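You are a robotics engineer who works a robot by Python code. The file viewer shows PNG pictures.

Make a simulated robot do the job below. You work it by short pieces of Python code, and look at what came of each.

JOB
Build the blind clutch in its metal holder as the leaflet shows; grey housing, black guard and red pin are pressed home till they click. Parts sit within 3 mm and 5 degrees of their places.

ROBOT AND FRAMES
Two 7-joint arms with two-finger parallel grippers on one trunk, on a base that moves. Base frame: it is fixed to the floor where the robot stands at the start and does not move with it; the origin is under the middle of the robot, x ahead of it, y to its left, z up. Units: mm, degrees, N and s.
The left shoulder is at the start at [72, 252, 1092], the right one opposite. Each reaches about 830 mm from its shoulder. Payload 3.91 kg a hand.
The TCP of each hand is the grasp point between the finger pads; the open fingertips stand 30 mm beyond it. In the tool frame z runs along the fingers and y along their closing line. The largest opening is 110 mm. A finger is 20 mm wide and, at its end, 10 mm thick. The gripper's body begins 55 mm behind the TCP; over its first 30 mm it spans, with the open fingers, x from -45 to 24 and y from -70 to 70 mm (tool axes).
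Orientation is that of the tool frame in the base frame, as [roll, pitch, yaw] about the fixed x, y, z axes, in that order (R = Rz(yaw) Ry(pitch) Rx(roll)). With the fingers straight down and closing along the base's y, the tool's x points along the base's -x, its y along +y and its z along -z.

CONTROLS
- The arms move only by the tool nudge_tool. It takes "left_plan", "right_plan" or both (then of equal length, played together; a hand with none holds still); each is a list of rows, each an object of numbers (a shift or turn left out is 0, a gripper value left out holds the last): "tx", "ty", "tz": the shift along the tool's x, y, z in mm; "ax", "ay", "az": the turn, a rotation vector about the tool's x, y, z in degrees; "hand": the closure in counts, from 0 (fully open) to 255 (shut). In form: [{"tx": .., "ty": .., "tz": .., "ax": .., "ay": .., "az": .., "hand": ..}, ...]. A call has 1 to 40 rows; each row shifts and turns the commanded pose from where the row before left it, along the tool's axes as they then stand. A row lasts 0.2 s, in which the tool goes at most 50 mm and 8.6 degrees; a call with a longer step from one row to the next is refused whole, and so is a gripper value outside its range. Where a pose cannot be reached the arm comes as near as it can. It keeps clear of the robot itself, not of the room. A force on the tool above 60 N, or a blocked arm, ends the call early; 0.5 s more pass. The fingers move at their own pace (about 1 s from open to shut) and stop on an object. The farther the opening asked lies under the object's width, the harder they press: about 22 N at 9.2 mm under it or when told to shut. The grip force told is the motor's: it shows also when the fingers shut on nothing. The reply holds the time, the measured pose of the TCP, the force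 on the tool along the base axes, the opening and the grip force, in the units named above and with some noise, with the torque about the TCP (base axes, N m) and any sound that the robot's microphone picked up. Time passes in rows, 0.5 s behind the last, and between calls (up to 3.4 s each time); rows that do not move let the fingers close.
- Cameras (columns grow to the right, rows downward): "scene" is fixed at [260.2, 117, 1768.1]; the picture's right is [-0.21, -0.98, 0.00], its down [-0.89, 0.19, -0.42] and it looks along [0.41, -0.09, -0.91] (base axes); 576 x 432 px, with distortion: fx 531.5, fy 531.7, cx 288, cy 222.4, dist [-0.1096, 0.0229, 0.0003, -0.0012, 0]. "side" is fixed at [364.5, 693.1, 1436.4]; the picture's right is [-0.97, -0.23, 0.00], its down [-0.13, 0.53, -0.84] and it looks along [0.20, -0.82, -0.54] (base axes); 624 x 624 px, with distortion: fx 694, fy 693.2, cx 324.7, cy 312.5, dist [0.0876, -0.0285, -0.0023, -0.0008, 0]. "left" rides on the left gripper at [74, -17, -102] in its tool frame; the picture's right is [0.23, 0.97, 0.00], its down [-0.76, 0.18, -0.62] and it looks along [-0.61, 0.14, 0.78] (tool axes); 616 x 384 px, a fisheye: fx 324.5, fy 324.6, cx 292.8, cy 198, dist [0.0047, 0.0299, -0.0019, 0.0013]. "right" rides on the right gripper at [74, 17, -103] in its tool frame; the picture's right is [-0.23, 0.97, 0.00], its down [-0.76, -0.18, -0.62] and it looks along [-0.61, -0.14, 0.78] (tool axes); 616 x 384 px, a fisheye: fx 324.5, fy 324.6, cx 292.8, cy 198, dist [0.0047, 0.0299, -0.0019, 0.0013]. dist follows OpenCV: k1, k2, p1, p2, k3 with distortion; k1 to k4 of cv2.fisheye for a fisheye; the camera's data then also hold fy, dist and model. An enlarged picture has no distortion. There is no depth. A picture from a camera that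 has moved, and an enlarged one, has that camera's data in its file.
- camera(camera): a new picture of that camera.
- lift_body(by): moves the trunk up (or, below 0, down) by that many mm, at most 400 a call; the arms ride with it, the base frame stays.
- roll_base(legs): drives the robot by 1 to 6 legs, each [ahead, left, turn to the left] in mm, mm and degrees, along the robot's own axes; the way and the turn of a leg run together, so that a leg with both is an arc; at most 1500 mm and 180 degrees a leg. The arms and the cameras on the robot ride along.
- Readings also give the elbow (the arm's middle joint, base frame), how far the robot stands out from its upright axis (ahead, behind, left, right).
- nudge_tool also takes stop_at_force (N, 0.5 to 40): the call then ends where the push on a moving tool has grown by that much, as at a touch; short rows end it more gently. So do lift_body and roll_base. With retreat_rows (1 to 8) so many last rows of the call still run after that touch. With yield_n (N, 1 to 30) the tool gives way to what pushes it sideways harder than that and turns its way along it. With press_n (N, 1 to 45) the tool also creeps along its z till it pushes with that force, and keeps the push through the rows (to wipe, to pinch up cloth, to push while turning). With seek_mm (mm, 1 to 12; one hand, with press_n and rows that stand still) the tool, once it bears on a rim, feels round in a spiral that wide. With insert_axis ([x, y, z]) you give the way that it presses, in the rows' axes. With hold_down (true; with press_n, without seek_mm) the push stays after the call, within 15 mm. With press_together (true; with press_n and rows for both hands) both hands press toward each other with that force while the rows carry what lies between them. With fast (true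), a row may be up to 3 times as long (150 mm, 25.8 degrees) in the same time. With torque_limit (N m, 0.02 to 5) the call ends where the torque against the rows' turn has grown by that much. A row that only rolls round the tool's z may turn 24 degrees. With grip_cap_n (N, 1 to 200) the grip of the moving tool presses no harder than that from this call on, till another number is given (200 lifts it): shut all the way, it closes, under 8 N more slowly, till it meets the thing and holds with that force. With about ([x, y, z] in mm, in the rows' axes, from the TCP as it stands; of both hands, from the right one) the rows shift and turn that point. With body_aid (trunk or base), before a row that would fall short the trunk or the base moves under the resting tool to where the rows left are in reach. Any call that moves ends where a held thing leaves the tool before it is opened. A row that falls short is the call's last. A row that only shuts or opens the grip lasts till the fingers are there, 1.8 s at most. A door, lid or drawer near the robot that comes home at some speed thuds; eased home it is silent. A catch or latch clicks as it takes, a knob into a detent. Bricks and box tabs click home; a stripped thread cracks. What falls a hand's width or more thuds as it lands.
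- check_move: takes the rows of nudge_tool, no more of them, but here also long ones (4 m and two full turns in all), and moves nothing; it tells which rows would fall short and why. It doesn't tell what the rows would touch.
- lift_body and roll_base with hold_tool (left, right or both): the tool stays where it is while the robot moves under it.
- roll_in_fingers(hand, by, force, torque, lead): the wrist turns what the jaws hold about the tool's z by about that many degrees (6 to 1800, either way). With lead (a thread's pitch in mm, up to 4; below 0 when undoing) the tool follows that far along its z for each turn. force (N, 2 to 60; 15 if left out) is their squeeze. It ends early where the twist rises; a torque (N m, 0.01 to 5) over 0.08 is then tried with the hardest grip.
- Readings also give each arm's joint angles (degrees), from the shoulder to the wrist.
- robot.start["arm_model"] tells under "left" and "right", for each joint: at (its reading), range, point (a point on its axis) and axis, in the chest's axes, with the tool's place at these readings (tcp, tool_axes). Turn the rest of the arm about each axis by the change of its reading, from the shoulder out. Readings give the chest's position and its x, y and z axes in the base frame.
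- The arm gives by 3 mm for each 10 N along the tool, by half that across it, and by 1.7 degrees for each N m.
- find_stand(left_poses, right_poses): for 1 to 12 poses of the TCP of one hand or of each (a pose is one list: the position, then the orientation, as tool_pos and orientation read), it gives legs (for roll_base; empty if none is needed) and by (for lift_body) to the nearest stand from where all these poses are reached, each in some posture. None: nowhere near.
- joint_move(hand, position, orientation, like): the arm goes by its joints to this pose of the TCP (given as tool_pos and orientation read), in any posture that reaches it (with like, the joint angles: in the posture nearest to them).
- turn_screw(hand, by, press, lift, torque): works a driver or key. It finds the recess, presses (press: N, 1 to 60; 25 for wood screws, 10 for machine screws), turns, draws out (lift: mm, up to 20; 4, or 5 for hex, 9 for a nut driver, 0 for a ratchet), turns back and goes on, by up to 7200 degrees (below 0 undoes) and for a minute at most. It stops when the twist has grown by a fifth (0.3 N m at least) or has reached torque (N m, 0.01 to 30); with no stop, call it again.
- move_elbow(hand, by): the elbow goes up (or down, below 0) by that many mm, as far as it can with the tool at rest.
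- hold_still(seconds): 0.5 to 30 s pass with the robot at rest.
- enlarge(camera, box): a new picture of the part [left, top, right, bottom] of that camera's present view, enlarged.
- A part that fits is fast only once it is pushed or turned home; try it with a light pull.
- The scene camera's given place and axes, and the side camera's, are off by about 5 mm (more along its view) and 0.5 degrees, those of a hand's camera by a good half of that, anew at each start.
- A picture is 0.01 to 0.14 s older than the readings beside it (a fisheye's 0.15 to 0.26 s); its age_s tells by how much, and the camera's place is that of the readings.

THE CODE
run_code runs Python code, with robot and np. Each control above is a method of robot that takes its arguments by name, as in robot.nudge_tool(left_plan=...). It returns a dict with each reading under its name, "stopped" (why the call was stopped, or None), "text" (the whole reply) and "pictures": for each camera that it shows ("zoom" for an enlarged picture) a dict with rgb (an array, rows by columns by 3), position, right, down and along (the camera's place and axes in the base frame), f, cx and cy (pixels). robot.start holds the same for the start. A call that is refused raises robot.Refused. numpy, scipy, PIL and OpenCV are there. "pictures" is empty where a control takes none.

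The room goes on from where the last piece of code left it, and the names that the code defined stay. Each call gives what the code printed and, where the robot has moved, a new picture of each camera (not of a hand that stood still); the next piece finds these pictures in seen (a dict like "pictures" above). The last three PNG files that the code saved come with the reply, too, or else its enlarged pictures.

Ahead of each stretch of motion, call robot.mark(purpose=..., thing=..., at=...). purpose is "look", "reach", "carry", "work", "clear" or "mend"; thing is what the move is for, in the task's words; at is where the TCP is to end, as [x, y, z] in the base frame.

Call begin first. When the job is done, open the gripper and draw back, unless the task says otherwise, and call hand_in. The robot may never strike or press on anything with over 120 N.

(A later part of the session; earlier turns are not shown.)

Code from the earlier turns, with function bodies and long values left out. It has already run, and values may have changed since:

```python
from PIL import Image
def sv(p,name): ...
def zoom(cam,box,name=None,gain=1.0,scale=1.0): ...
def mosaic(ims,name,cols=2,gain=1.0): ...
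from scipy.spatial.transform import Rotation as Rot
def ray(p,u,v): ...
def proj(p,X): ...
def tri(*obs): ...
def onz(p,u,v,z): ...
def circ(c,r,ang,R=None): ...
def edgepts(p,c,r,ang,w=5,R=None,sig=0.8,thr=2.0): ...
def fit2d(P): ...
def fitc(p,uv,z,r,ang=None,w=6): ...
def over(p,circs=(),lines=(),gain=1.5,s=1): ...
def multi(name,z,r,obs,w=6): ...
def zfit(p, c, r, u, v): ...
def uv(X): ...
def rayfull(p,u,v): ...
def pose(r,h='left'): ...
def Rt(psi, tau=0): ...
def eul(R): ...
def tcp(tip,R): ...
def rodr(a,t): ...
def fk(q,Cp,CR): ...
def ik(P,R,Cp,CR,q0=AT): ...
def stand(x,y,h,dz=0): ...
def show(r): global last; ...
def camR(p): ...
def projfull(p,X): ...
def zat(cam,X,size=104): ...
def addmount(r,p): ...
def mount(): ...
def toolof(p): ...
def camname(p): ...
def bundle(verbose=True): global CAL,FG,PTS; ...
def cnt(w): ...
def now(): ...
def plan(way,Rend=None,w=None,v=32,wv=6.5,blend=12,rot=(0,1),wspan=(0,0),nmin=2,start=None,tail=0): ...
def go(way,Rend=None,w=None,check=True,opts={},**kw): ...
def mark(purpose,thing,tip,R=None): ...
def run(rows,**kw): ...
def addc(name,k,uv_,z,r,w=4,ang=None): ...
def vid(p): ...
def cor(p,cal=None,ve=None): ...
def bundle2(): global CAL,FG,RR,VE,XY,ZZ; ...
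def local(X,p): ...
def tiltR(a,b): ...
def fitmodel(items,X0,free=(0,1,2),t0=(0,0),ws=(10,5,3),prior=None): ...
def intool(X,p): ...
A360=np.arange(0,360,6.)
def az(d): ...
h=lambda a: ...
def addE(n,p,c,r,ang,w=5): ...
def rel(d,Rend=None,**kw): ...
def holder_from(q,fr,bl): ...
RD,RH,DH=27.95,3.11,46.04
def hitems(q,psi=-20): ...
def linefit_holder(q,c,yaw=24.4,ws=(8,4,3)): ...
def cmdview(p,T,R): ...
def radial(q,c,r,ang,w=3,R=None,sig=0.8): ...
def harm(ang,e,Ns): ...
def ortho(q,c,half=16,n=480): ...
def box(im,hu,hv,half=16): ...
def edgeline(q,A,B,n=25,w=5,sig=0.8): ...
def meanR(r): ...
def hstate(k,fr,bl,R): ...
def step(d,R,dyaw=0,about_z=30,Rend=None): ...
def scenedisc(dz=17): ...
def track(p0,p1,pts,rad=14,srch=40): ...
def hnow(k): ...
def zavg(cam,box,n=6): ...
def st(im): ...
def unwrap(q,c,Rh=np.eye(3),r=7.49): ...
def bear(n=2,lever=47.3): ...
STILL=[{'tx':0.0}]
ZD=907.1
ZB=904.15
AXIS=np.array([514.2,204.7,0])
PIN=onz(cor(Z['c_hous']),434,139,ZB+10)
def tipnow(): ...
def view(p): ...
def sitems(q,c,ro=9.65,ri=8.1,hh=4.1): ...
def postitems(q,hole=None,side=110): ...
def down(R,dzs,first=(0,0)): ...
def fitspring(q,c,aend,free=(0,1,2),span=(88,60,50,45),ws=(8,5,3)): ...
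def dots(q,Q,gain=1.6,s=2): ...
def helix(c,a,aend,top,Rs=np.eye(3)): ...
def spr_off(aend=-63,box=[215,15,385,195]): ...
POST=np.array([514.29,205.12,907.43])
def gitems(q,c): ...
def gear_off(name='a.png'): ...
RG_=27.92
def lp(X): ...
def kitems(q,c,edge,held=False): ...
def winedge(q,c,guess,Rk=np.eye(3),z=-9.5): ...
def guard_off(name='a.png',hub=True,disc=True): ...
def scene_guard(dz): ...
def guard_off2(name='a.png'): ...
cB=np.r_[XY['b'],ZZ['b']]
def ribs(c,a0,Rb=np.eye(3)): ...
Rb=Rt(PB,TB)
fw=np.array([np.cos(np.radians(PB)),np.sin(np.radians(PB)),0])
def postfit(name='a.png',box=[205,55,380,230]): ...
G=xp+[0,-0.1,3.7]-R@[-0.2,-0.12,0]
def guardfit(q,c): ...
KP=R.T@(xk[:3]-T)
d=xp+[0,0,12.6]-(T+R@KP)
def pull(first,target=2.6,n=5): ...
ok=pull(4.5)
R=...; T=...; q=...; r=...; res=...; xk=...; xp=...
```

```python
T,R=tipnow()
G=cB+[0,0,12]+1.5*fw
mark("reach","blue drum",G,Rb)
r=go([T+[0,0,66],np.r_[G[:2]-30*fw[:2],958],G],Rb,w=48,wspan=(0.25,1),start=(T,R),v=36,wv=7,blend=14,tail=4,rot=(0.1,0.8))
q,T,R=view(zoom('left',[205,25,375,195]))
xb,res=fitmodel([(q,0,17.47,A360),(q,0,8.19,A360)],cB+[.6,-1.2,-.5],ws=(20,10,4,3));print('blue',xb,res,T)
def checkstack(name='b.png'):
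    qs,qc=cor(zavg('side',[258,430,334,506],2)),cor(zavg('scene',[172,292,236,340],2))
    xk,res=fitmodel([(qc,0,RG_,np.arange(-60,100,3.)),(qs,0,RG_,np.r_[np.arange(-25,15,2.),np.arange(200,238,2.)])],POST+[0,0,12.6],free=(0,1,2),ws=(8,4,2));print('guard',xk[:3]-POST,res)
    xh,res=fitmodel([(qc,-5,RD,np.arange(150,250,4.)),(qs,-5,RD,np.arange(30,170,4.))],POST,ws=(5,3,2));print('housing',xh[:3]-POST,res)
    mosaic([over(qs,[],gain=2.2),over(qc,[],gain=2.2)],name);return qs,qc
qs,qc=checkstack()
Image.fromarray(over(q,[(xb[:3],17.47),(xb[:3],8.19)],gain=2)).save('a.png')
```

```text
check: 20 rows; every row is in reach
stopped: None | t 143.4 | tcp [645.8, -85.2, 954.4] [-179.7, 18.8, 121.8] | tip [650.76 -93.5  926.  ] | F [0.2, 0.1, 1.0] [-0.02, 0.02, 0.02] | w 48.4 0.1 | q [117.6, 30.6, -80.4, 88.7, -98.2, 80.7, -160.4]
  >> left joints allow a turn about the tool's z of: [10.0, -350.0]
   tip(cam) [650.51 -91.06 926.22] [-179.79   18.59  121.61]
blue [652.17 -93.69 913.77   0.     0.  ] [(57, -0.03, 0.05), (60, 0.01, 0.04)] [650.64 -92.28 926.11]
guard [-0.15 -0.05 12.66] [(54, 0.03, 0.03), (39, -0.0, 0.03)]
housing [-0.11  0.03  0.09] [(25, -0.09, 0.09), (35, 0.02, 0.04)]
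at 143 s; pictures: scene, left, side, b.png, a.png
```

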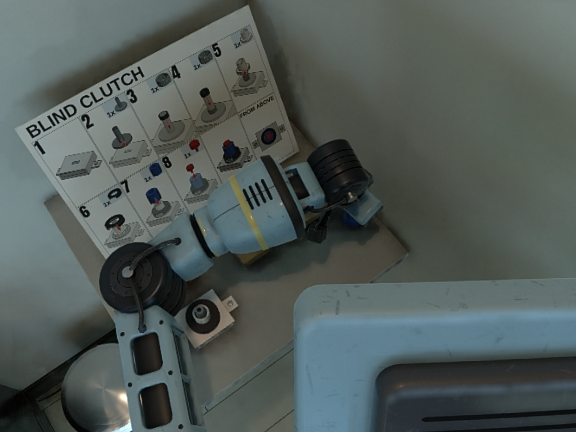

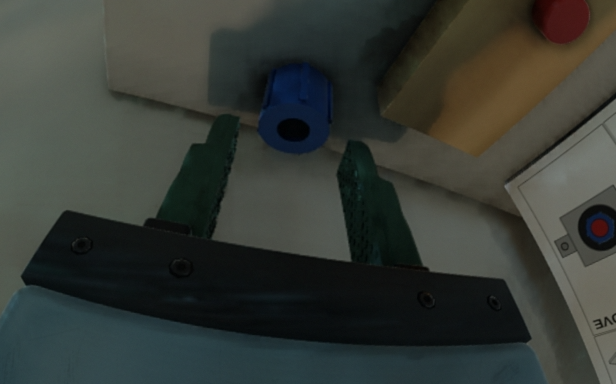

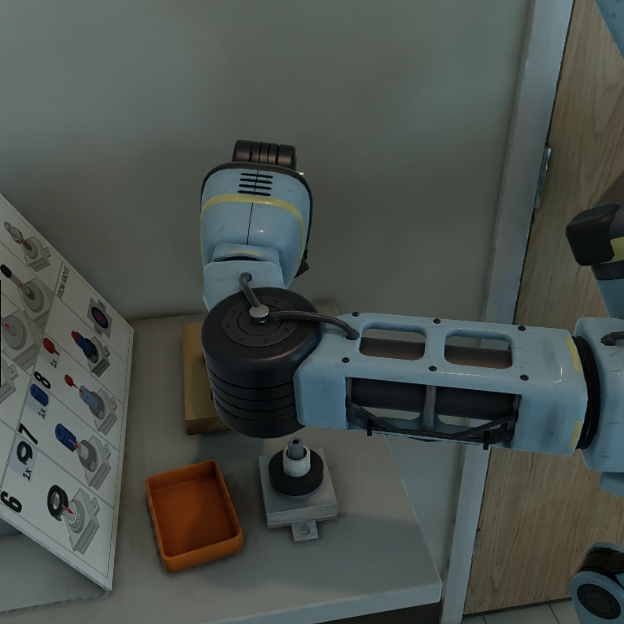

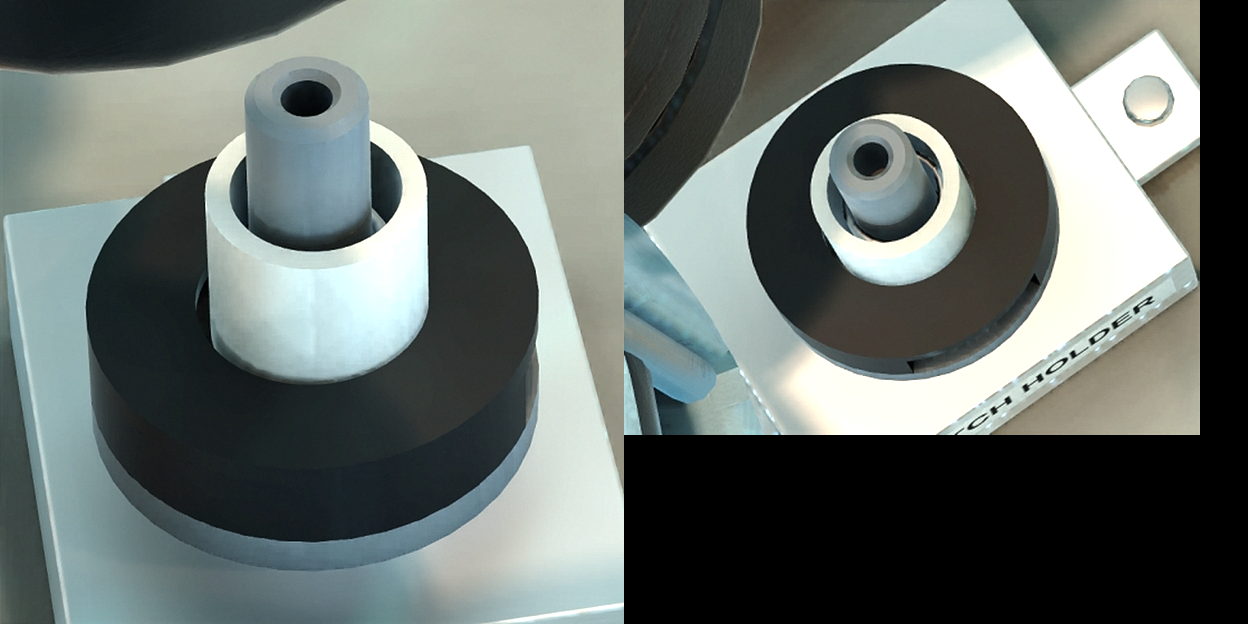

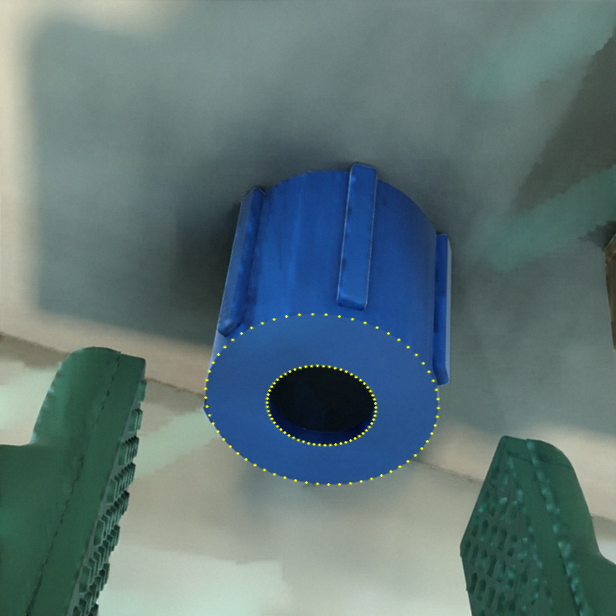

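```python
G=xb[:3]+3.2*fw+[0,0,-20]
mark("reach","blue drum",G,Rb)
r=run(plan([xb[:3]+1.0*fw+[0,0,2],G],v=8,blend=4,start=(T,R)),stop_at_force=5)
if r['stopped'] is None:
    r=run([{'hand':255}]+STILL*2)
q,T,R=view(zavg('left',[215,70,370,225],2))
def bitems(q,c,rib):
    a0=az(np.array(c)-q['position']);an=a0+180+np.arange(-50,51,2.);an=an[abs((an-rib+30)%60-30)>10]
    return [(q,0,17.47,a0+np.r_[np.arange(-50,51,4.),np.arange(130,231,4.)]),(q,0,8.19,A360),(q,-33.05,17.47,an)]
xb,res=fitmodel(bitems(q,T,121.6),T-3.2*fw+[0,0,20],free=(0,1,2,3,4),ws=(14,8,4,3));BP=R.T@(xb[:3]-T);print(xb,res,BP,xb[:3]-T)
def ribs(c,a0,Rb=np.eye(3)):
    L=[]
    for k in (-1,0,1):
        a=np.radians(a0+60*k);e=np.array([np.cos(a),np.sin(a),0]);t=np.array([-e[1],e[0],0])
        L.append([np.array(c)+Rb@(18.9*e+s*2.05*t+[0,0,z]) for s,z in [(-1,-1.5),(1,-1.5),(1,-33),(-1,-33),(-1,-1.5)]])
    return L
Image.fromarray(over(q,[(xb[:3],17.47),(xb[:3],8.19),(xb[:3]-[0,0,33],17.47)],ribs(xb[:3],121.6),gain=2,s=2)).save('a.png')
```

```text
stopped: None | t 145.4 | tcp [649.5, -88.9, 921.0] [-179.7, 18.7, 121.8] | tip [654.43 -97.16 892.58] | F [0.0, 0.7, 0.6] [0.0, -0.03, -0.02] | w 48.4 0.0 | q [114.8, 29.8, -81.6, 87.4, -100.5, 77.9, -160.9]
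  >> left joints allow a turn about the tool's z of: [10.0, -340.0]
   tip(cam) [654.42 -96.44 894.32] [-179.69   18.6   121.66]
stopped: None | t 146.4 | tcp [649.6, -88.7, 921.1] [-179.7, 18.7, 121.8] | tip [654.53 -96.96 892.68] | F [-0.4, 0.4, 0.4] [-0.02, 0.04, 0.01] | w 34.3 22.0 | q [114.8, 29.9, -81.6, 87.4, -100.5, 77.9, -161.0]
  >> left joints allow a turn about the tool's z of: [10.0, -340.0]
   tip(cam) [654.52 -96.11 894.3 ] [-179.7    18.59  121.67]
[652.5  -93.36 912.65  -0.12   0.01] [(52, -0.01, 0.04), (60, 0.03, 0.03), (37, -0.0, 0.03)] [ -2.56  -0.16 -19.35] [-2.03  3.17 19.16]
at 146 s; pictures: scene, left, side, a.png
```

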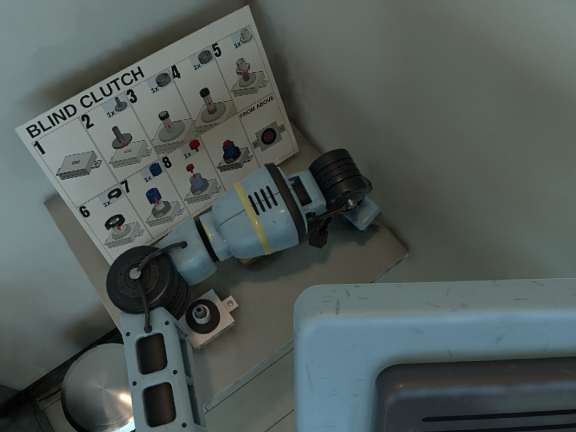

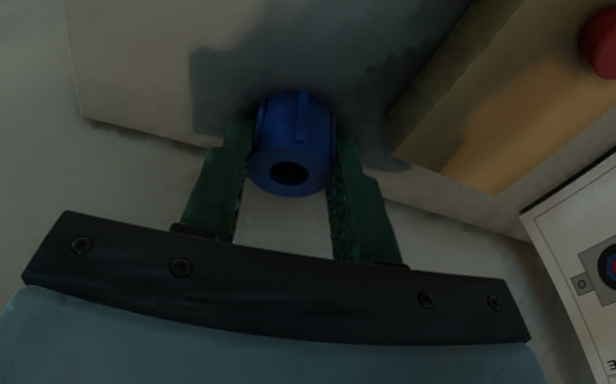

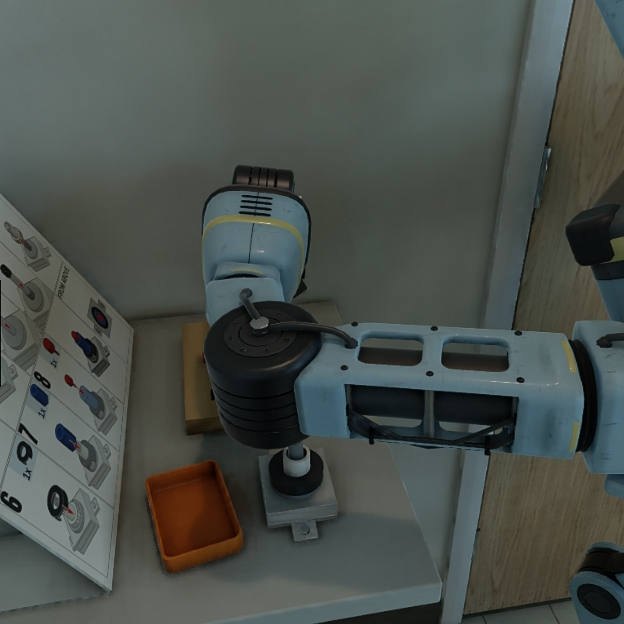

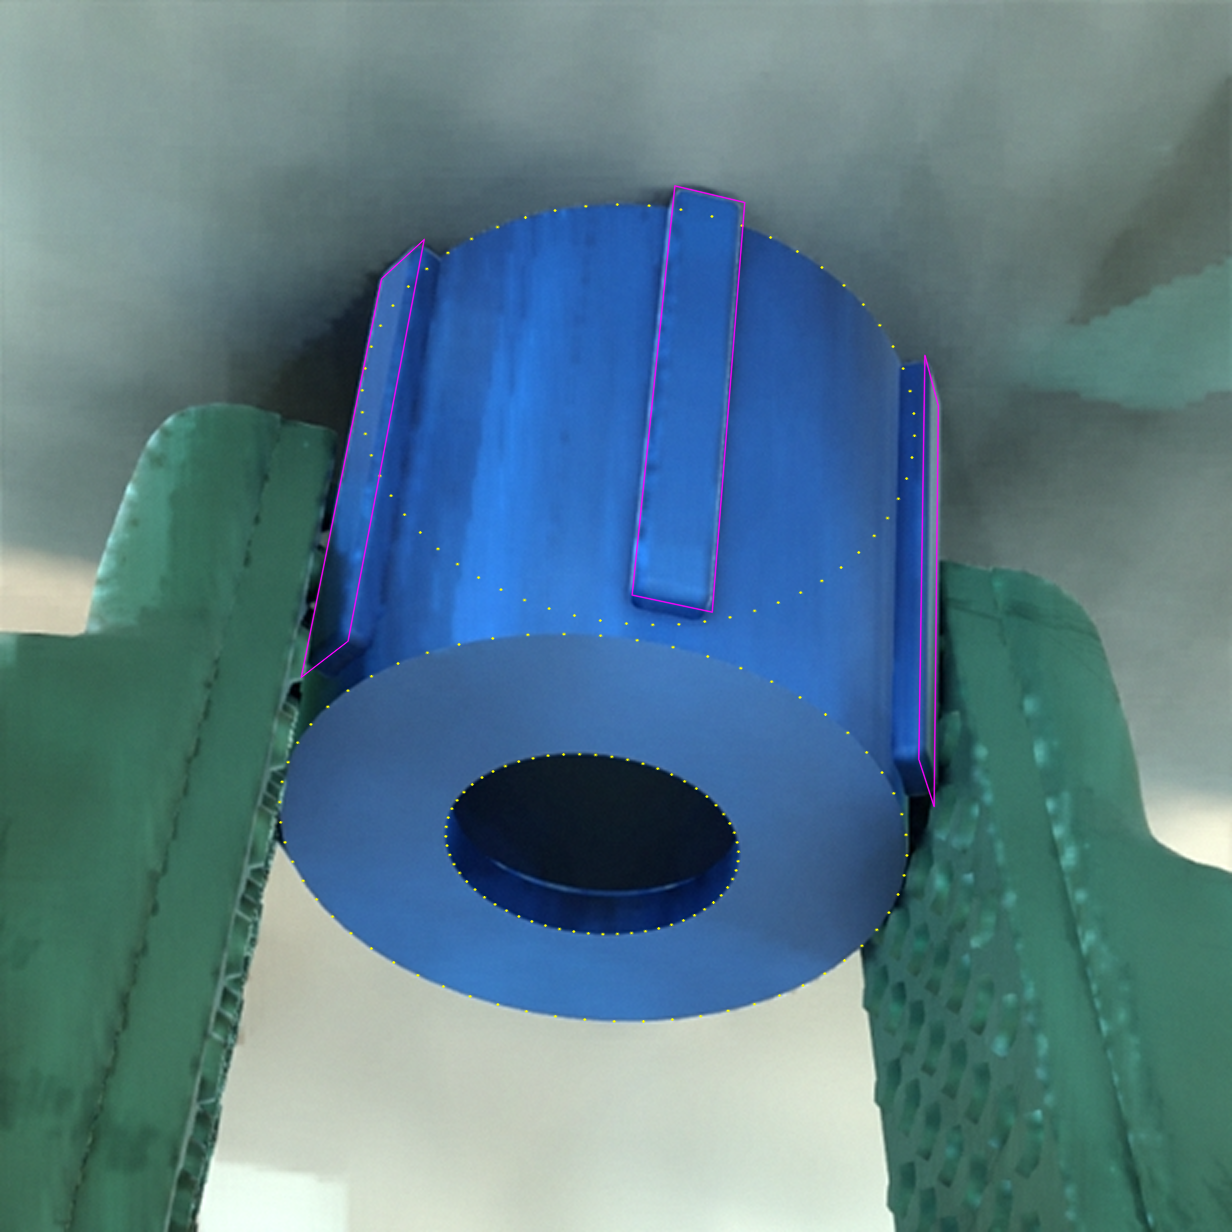

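```python
for turn in (52.8,112.8):
    Rp=Rot.from_euler('z',turn,degrees=True).as_matrix()@R
    G=np.r_[AXIS[:2]+[.3,0],938.1+4+33.05]-Rp@BP
    way=[T+[0,0,45]-6*fw,np.r_[G[:2]+(T-G)[:2]*0.22,992],np.r_[G[:2],992],G]
    t=robot.check_move(left_plan=plan(way,Rp,start=(T,R),v=36,blend=12,rot=(.15,.8))+down(Rp,[6,6,6,6]))['text'];print(turn,t)
    if 'every row is in reach' in t: break
RIB=121.6+turn
mark("carry","blue drum",G,Rp)
r=go(way,Rp,start=(T,R),v=36,blend=12,tail=4,rot=(.15,.8))
def blue_off(name='a.png',box=[195,25,395,225]):
    q,T,R=view(zavg('left',box,2));a0=az(np.r_[AXIS[:2],ZD]-q['position'])
    it=[(q,-5,RD,a0+180+np.arange(-66,67,3.)),(q,0,RD,a0+180+np.r_[np.arange(-60,-12,3.)]),(q,12.66,RG_,a0+180+np.r_[np.arange(-100,-72,2.),np.arange(72,96,2.)])]
    xp,res=fitmodel(it,np.r_[AXIS[:2],ZD],ws=(10,5,3));print('post',xp[:3],res)
    q2=view(zavg('left',[215,70,370,225],2))[0]
    xb,res=fitmodel(bitems(q2,T,RIB),T+R@BP,free=(0,1,2,3,4),ws=(6,4,3));print('blue',xb,res,R.T@(xb[:3]-T));Rt_=tiltR(*xb[3:]);b=xb[:3]-33.05*Rt_[:,2]
    Image.fromarray(over(q,[(xp[:3]-[0,0,5],RD),(xp[:3]+[0,0,12.66],RG_),(xp[:3]+[-.76,-.22,31],13.49),(xb[:3],17.47),(b,17.47)],ribs(xb[:3],RIB,Rt_),s=2,gain=2)).save(name)
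    d=xp[:3]+[0,0,12.66]-b;print('offset of bottom',d,'of top',(xp[:3]-xb[:3])[:2]);return d,T,R,xb
d,T,R,xb=blue_off()
```

```text
52.8 every row is in reach
check: 21 rows; every row is in reach
stopped: None | t 150.7 | tcp [509.6, 204.5, 985.5] [-179.8, 18.8, 174.3] | tip [519.21 203.44 957.1 ] | F [-0.3, 0.4, -0.2] [-0.01, -0.01, 0.01] | w 34.3 22.0 | q [120.2, 81.4, -74.1, 141.6, -95.5, 94.7, -106.6]
  >> left joints allow a turn about the tool's z of: [60.0, -270.0]
   tip(cam) [518.84 203.93 957.75] [-179.9    18.79  174.27]
post [515.41 204.34 907.02] [(45, -0.0, 0.04), (16, -0.05, 0.05), (26, -0.0, 0.05)]
blue [515.18 203.97 976.58   0.09  -0.21] [(52, -0.0, 0.04), (60, 0.04, 0.04), (32, -0.01, 0.03)] [ -2.53  -0.15 -19.37]
offset of bottom [  0.11   0.32 -23.85] of top [0.23 0.38]
at 151 s; pictures: scene, left, side, a.png
```

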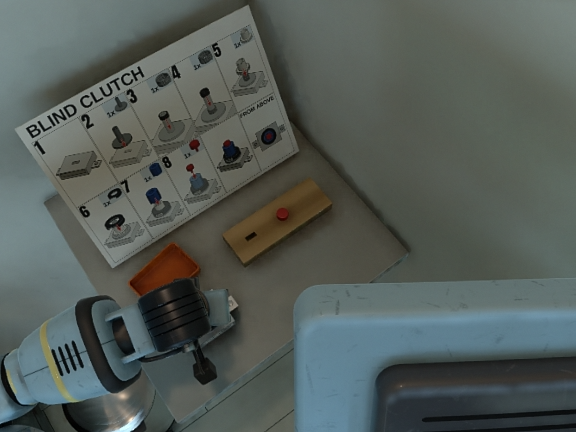

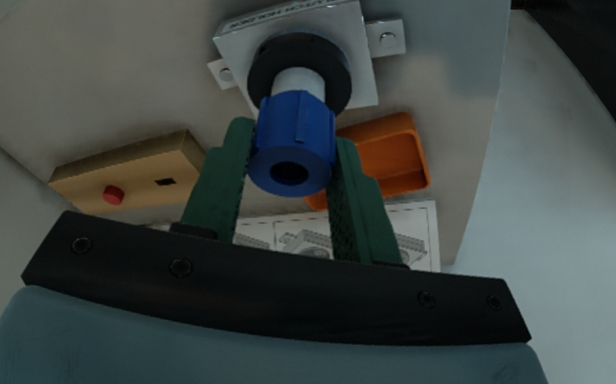

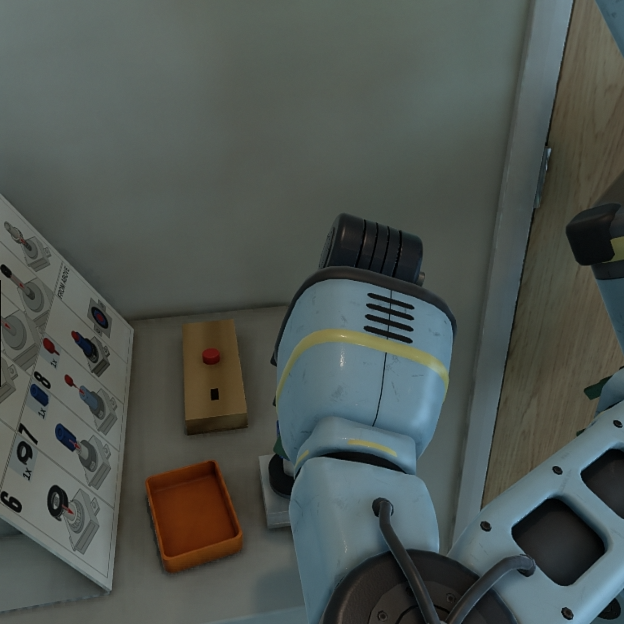

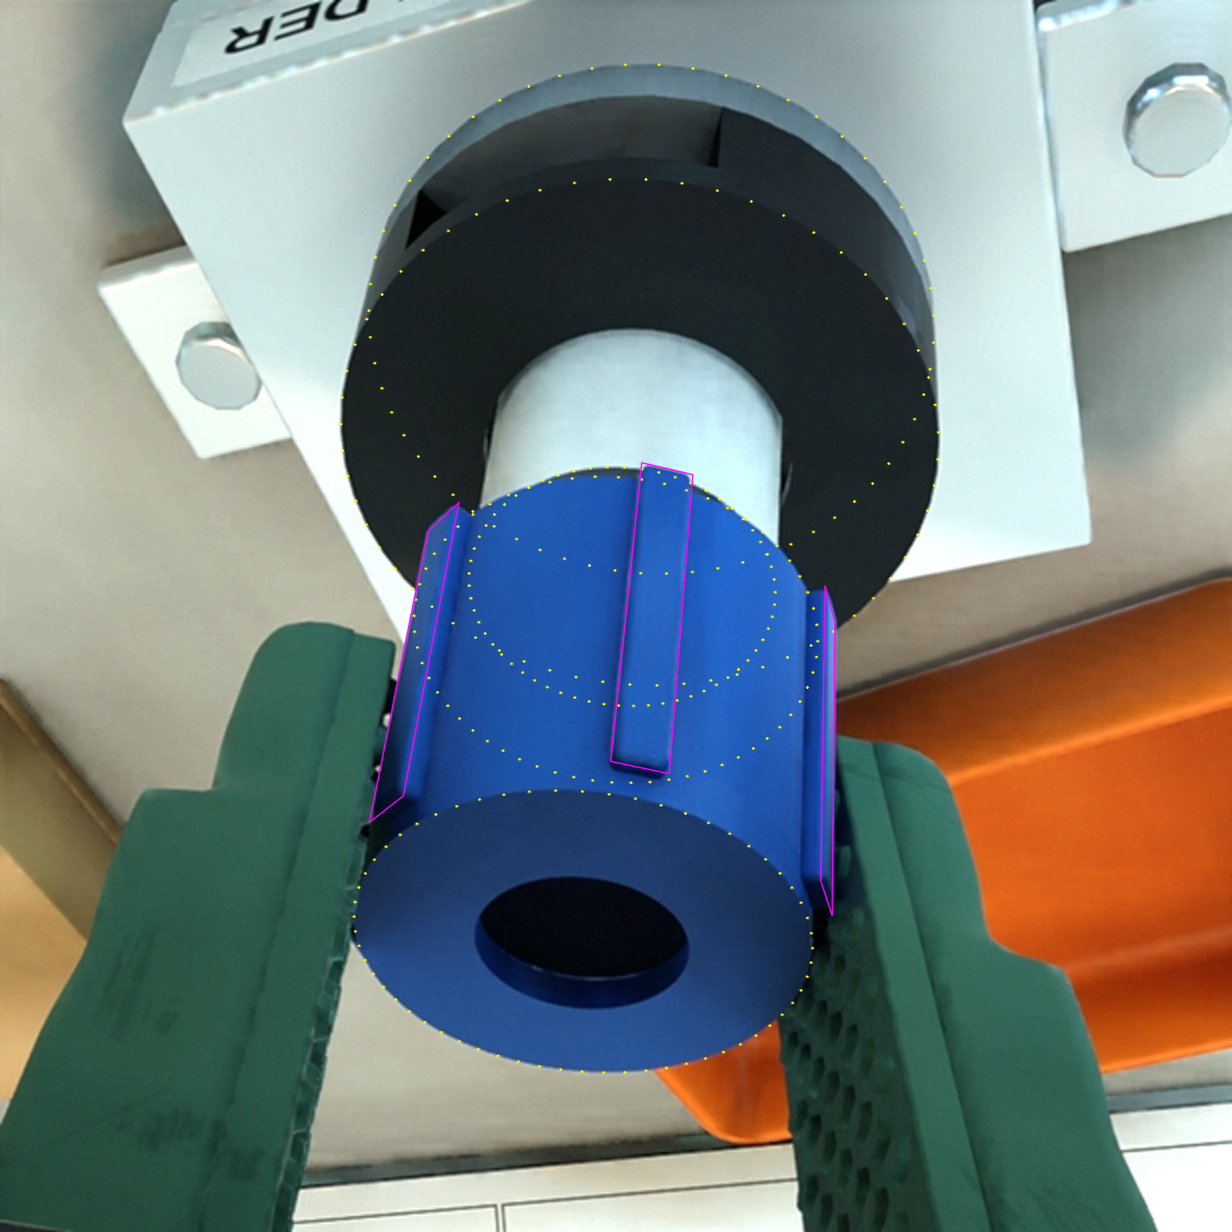

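```python
mark("carry","blue drum",T+d,R)
r=run(down(R,[1.8,2.2],(-0.55,0.15))+STILL*3)
d,T,R,xb=blue_off();e=d[:2]+[-0.65,-0.2];print(e)
if np.hypot(*e)<0.9:
    r=run(down(R,[0.2,0.6,0.8,1.2,2],e*.85)+down(R,[3],(0.25,0.1))+down(R,[3],(0.2,0.05))+down(R,[1.8,-d[2]-12.6-6.2])+STILL*3,stop_at_force=4)
    d,T,R,xb=blue_off('b.png')
```

```text
stopped: None | t 151.8 | tcp [508.2, 204.0, 980.7] [-179.8, 18.8, 174.3] | tip [517.81 202.94 952.3 ] | F [0.2, 0.1, 0.7] [0.01, -0.02, 0.01] | w 34.3 21.6 | q [119.6, 81.5, -74.4, 141.8, -96.1, 94.2, -106.5]
  >> left joints allow a turn about the tool's z of: [60.0, -270.0]
   tip(cam) [518.43 203.72 954.22] [-179.86   18.68  174.3 ]
post [514.43 204.01 906.43] [(45, -0.0, 0.0), (16, -0.02, 0.04), (26, 0.0, 0.04)]
blue [514.34 203.62 972.39   0.1   -0.17] [(52, -0.0, 0.04), (60, 0.04, 0.04), (36, -0.0, 0.0)] [ -2.55  -0.15 -19.33]
offset of bottom [ -0.     0.34 -20.25] of top [0.09 0.39]
[-0.65  0.14]
stopped: None | t 154.4 | tcp [508.2, 204.7, 967.1] [-179.8, 18.7, 174.4] | tip [517.76 203.66 938.68] | F [0.5, 0.1, -0.2] [-0.02, -0.01, 0.03] | w 34.3 21.3 | q [117.6, 82.1, -75.6, 142.5, -98.8, 92.4, -106.1]
  >> left joints allow a turn about the tool's z of: [60.0, -270.0]
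   tip(cam) [518.57 204.49 938.97] [-179.8    18.76  174.36]
post [514.9  204.63 906.56] [(45, -0.0, 0.04), (16, -0.04, 0.04), (26, -0.01, 0.02)]
blue [514.35 204.36 957.99   0.04  -0.12] [(52, -0.01, 0.04), (60, 0.04, 0.04), (34, 0.01, 0.02)] [ -2.53  -0.16 -19.37]
offset of bottom [ 0.48  0.24 -5.72] of top [0.55 0.26]
at 154 s; pictures: scene, left, side, a.png, b.png
```

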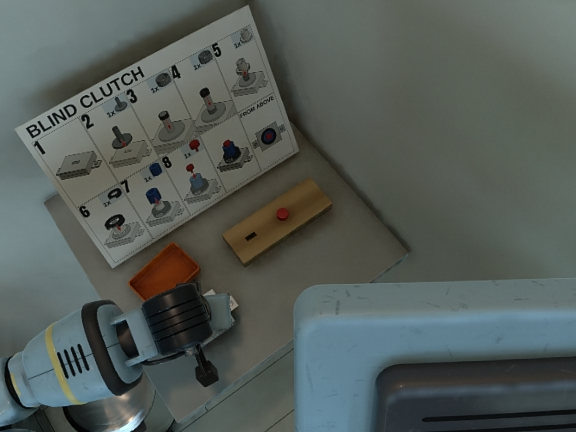

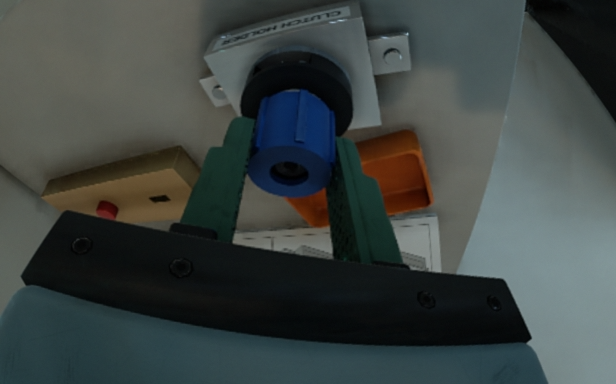

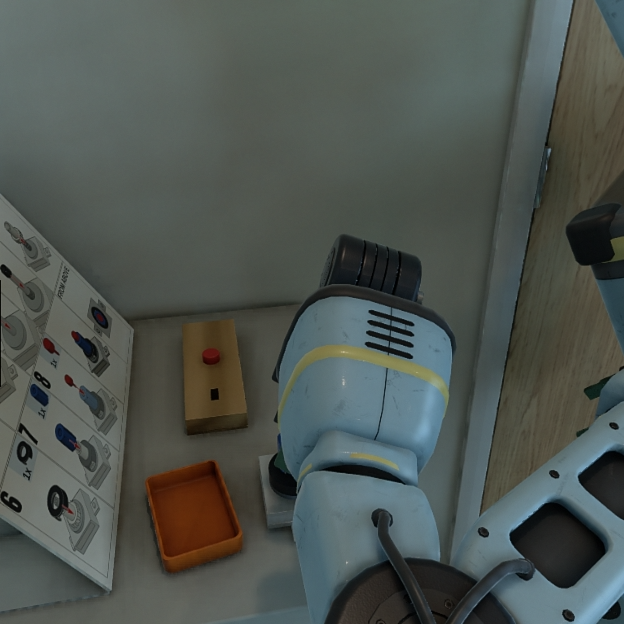

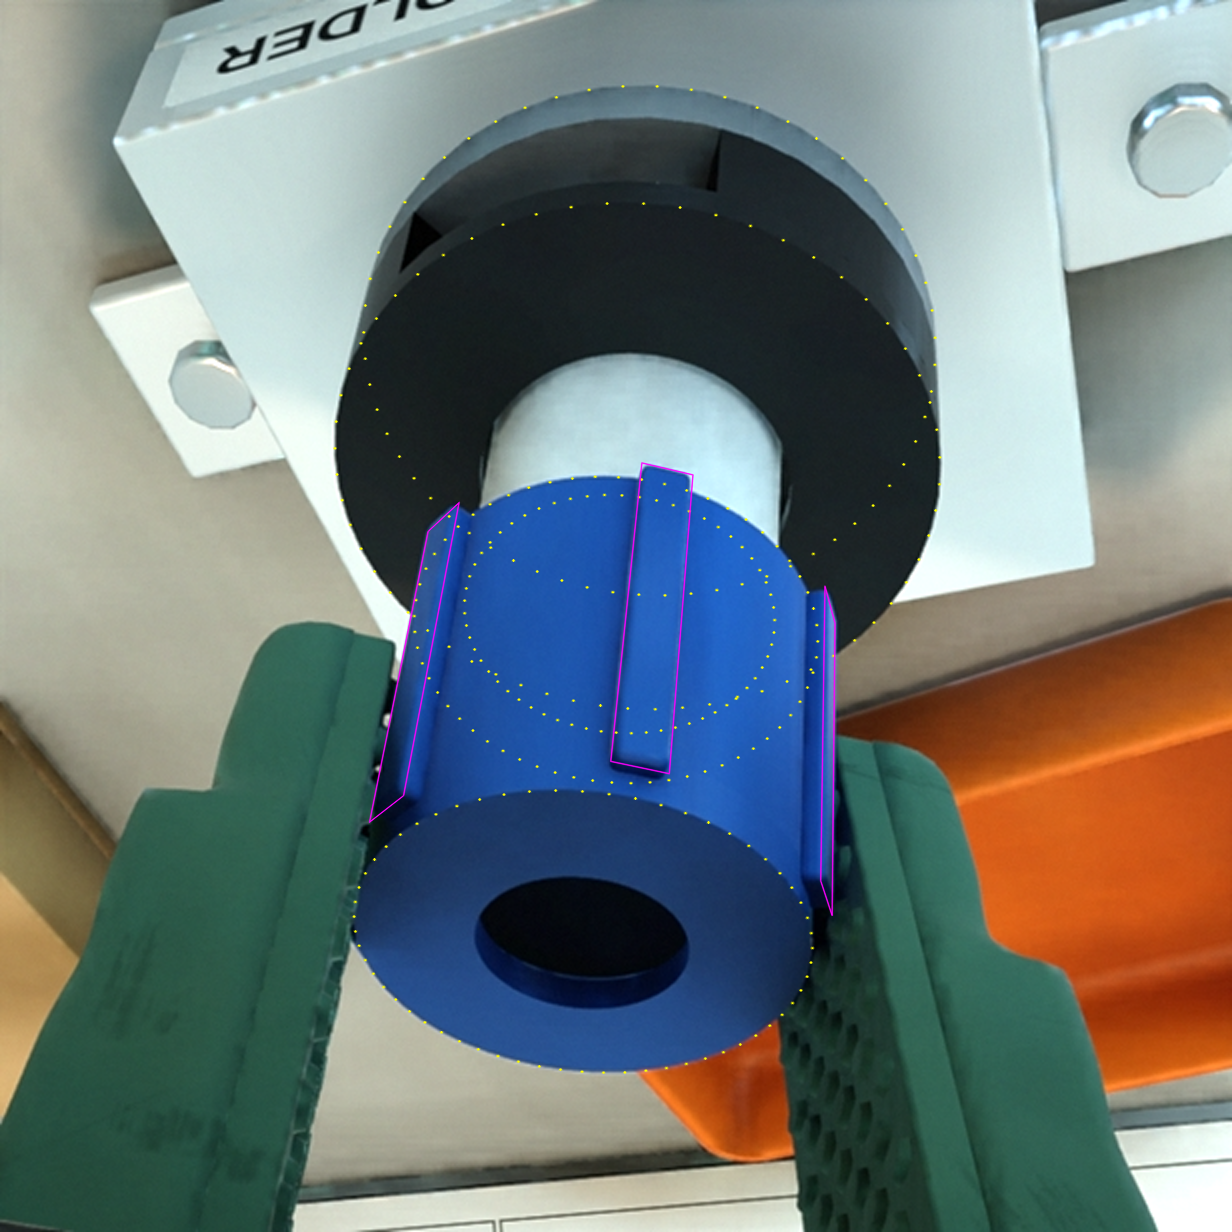

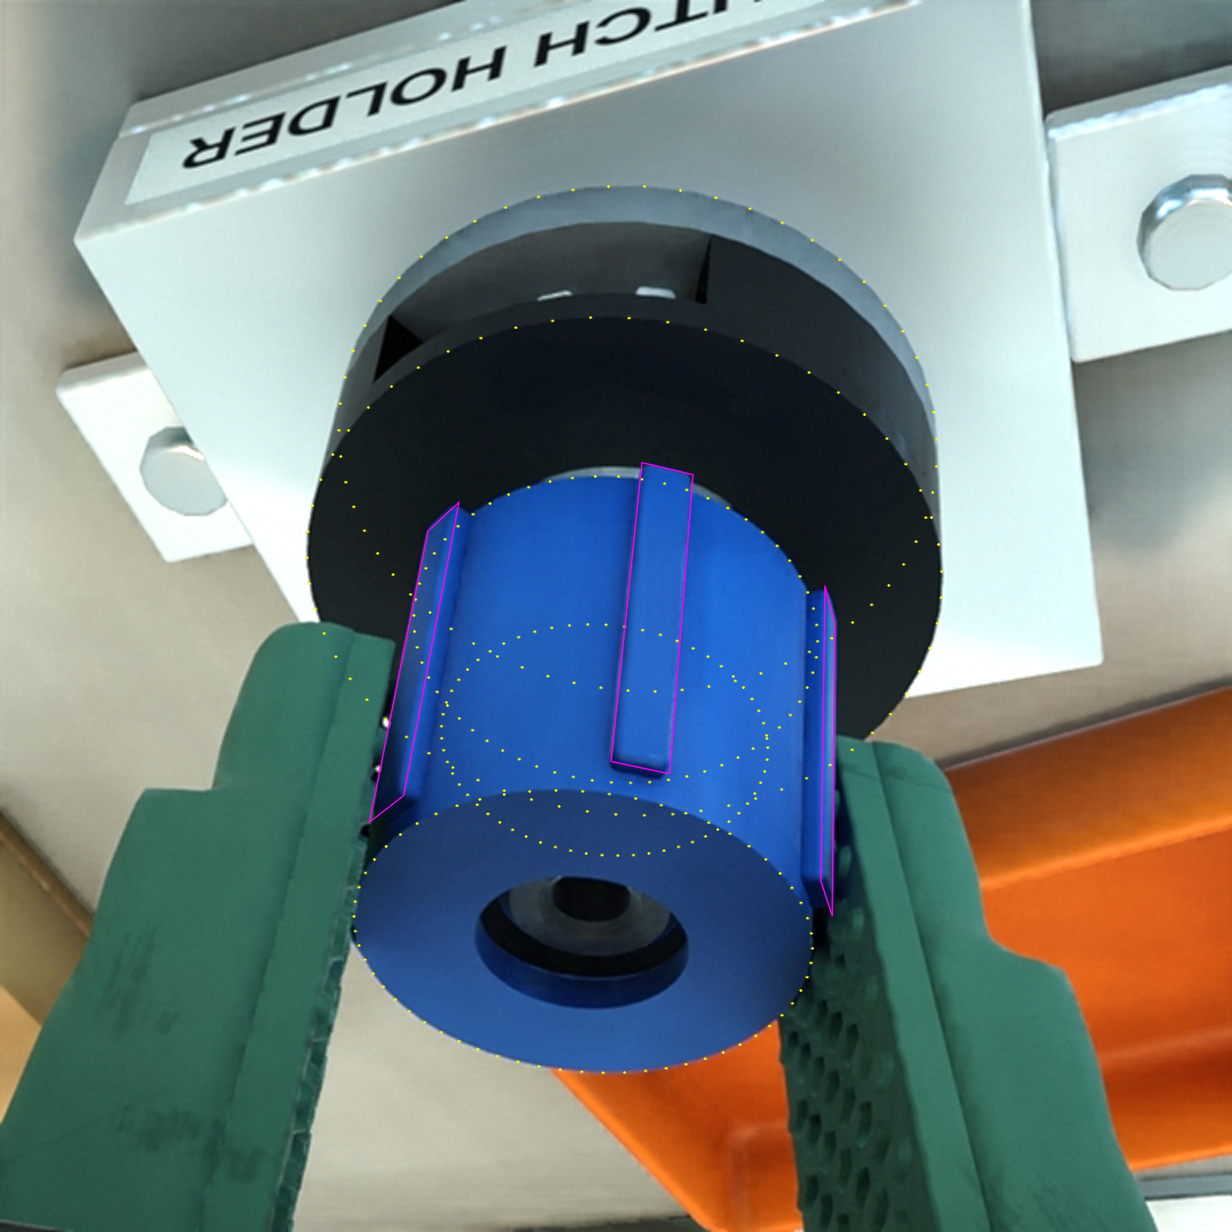

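```python
r=run(down(R,[0.2,0.4,0.8,1.1,1.2,1.0,0.7,0.5],(0.45,0.2))+STILL*3,stop_at_force=4)
d,T,R,xb=blue_off()
```

```text
stopped: None | t 156.8 | tcp [509.3, 205.2, 961.1] [-179.8, 18.7, 174.4] | tip [518.86 204.16 932.68] | F [-0.6, 0.0, 0.5] [-0.01, -0.03, 0.02] | w 34.3 21.5 | q [116.7, 82.4, -76.1, 142.7, -99.8, 91.6, -106.2]
  >> left joints allow a turn about the tool's z of: [60.0, -270.0]
   tip(cam) [518.1  206.52 932.71] [-179.81   18.78  174.37]
post [515.01 205.16 906.18] [(45, 0.0, 0.01), (16, -0.04, 0.04), (26, 0.0, 0.03)]
blue [514.82 205.63 951.72   0.04  -0.22] [(52, 0.0, 0.03), (58, 0.04, 0.04), (37, 0.0, 0.03)] [ -2.64  -0.13 -19.2 ]
offset of bottom [ 0.06 -0.49  0.17] of top [ 0.19 -0.47]
at 157 s; pictures: scene, left, side, a.png
```

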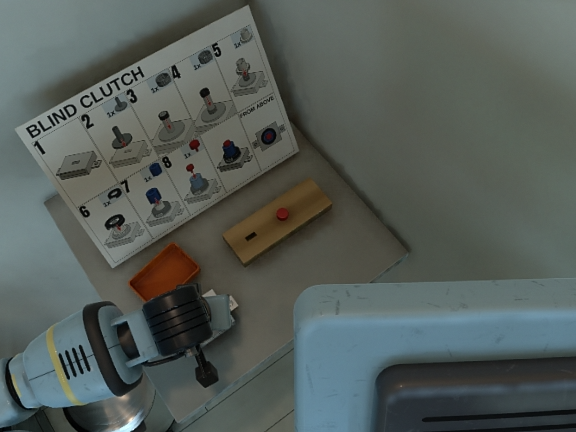

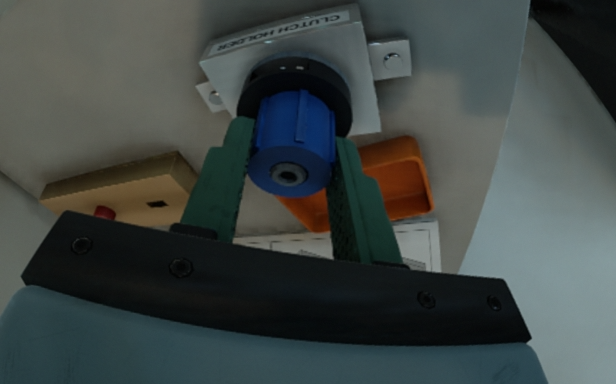

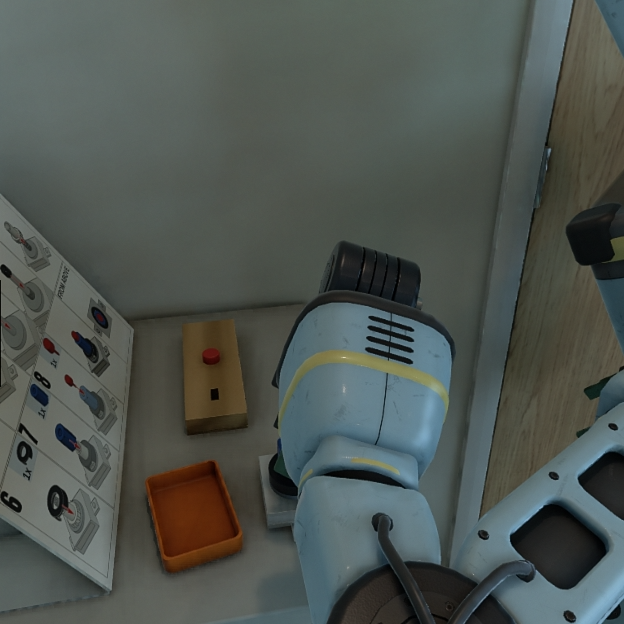

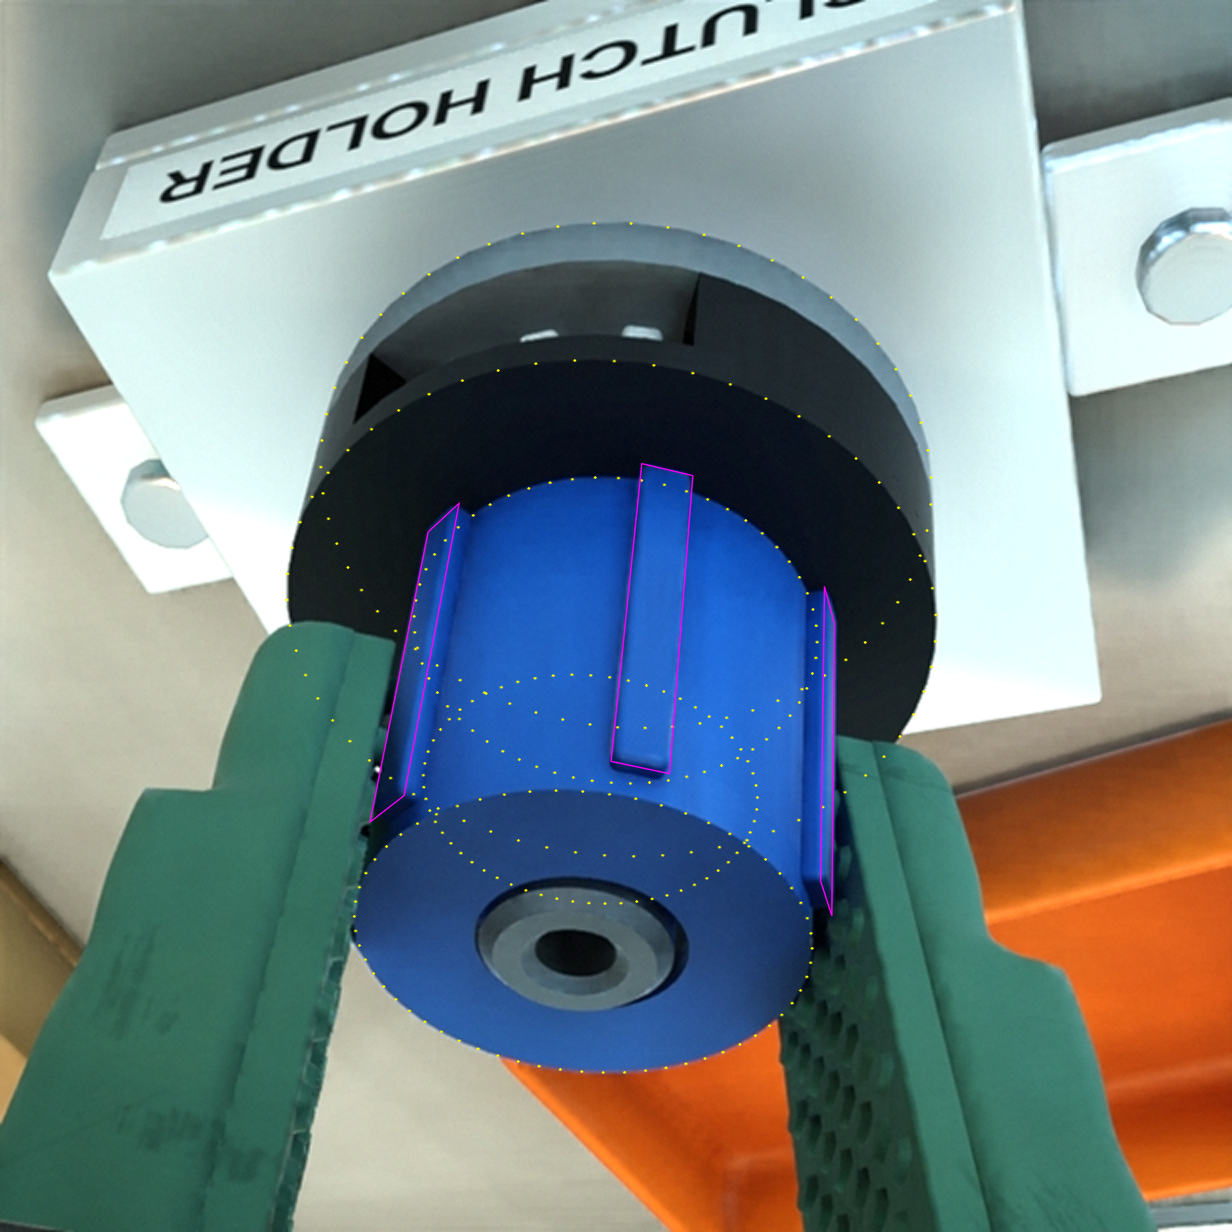

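```python
import inspect
print(tipnow(), PIN, AXIS, ZB, ZD)
```

```text
(array([518.48, 205.34, 932.7 ]), array([[-0.94,  0.1 ,  0.32],
       [ 0.09,  1.  , -0.03],
       [-0.32, -0.  , -0.95]])) [673.45  36.42 914.15] [514.2 204.7   0. ] 904.15 907.1
at 157 s; pictures: none, as the robot has not moved
```

```python
a=zat('side',PIN,104);b=zat('scene',PIN,96)
qa,qb=cor(a),cor(b)
mosaic([over(qa,[(PIN,10.6),(PIN-[0,0,10],10.6)],gain=1.6),over(qb,[(PIN,10.6)],gain=1.6)],'a.png')
s=robot.camera(camera='scene')['pictures']['scene'];sd=robot.camera(camera='side')['pictures']['side'];l=robot.camera(camera='left')['pictures']['left']
Image.fromarray(s['rgb']).save('b.png');Image.fromarray(sd['rgb']).save('c.png')
```

```text
at 157 s; pictures: a.png, b.png, c.png
```

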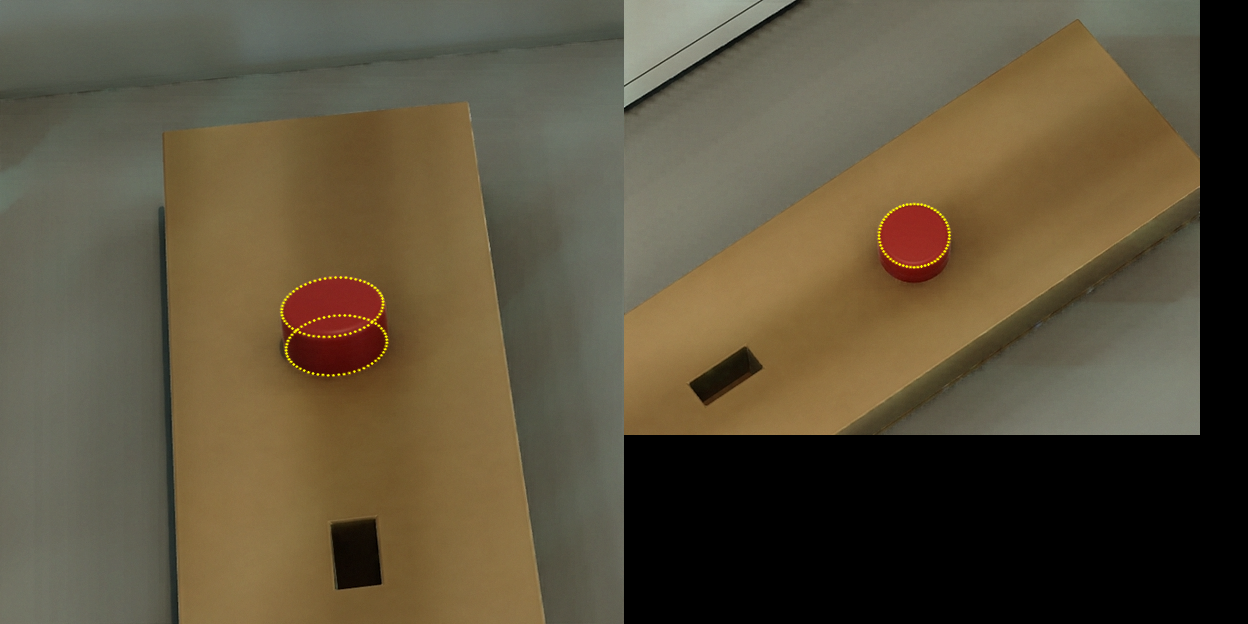

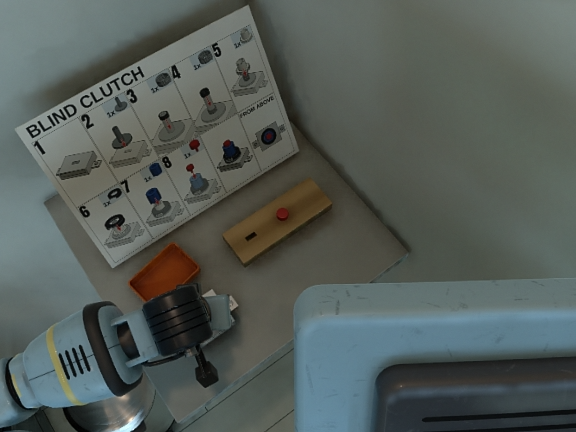

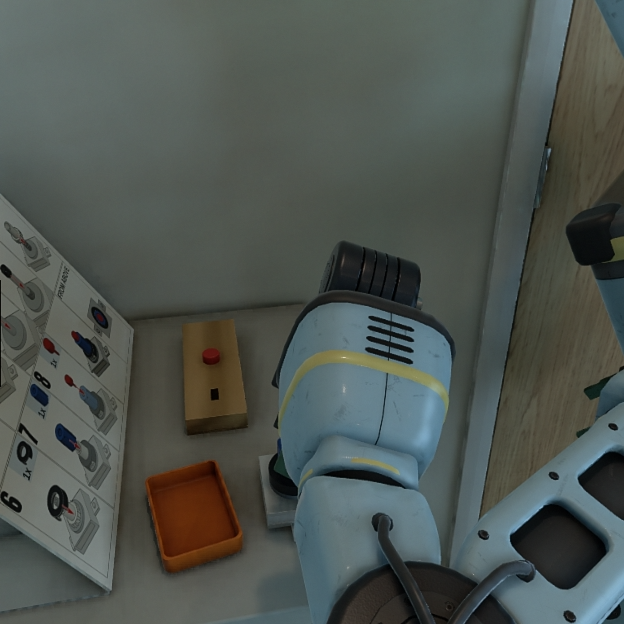

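```python
a=zoom('scene',[140,130,240,230],'a.png',1.5,2)
b=zoom('scene',[205,100,305,185],'b.png',1.5,2)
c=zoom('left',[175,15,415,255],'c.png',2,1.5)
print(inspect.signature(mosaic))
```

```text
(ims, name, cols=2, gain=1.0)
at 157 s; pictures: a.png, b.png, c.png
```

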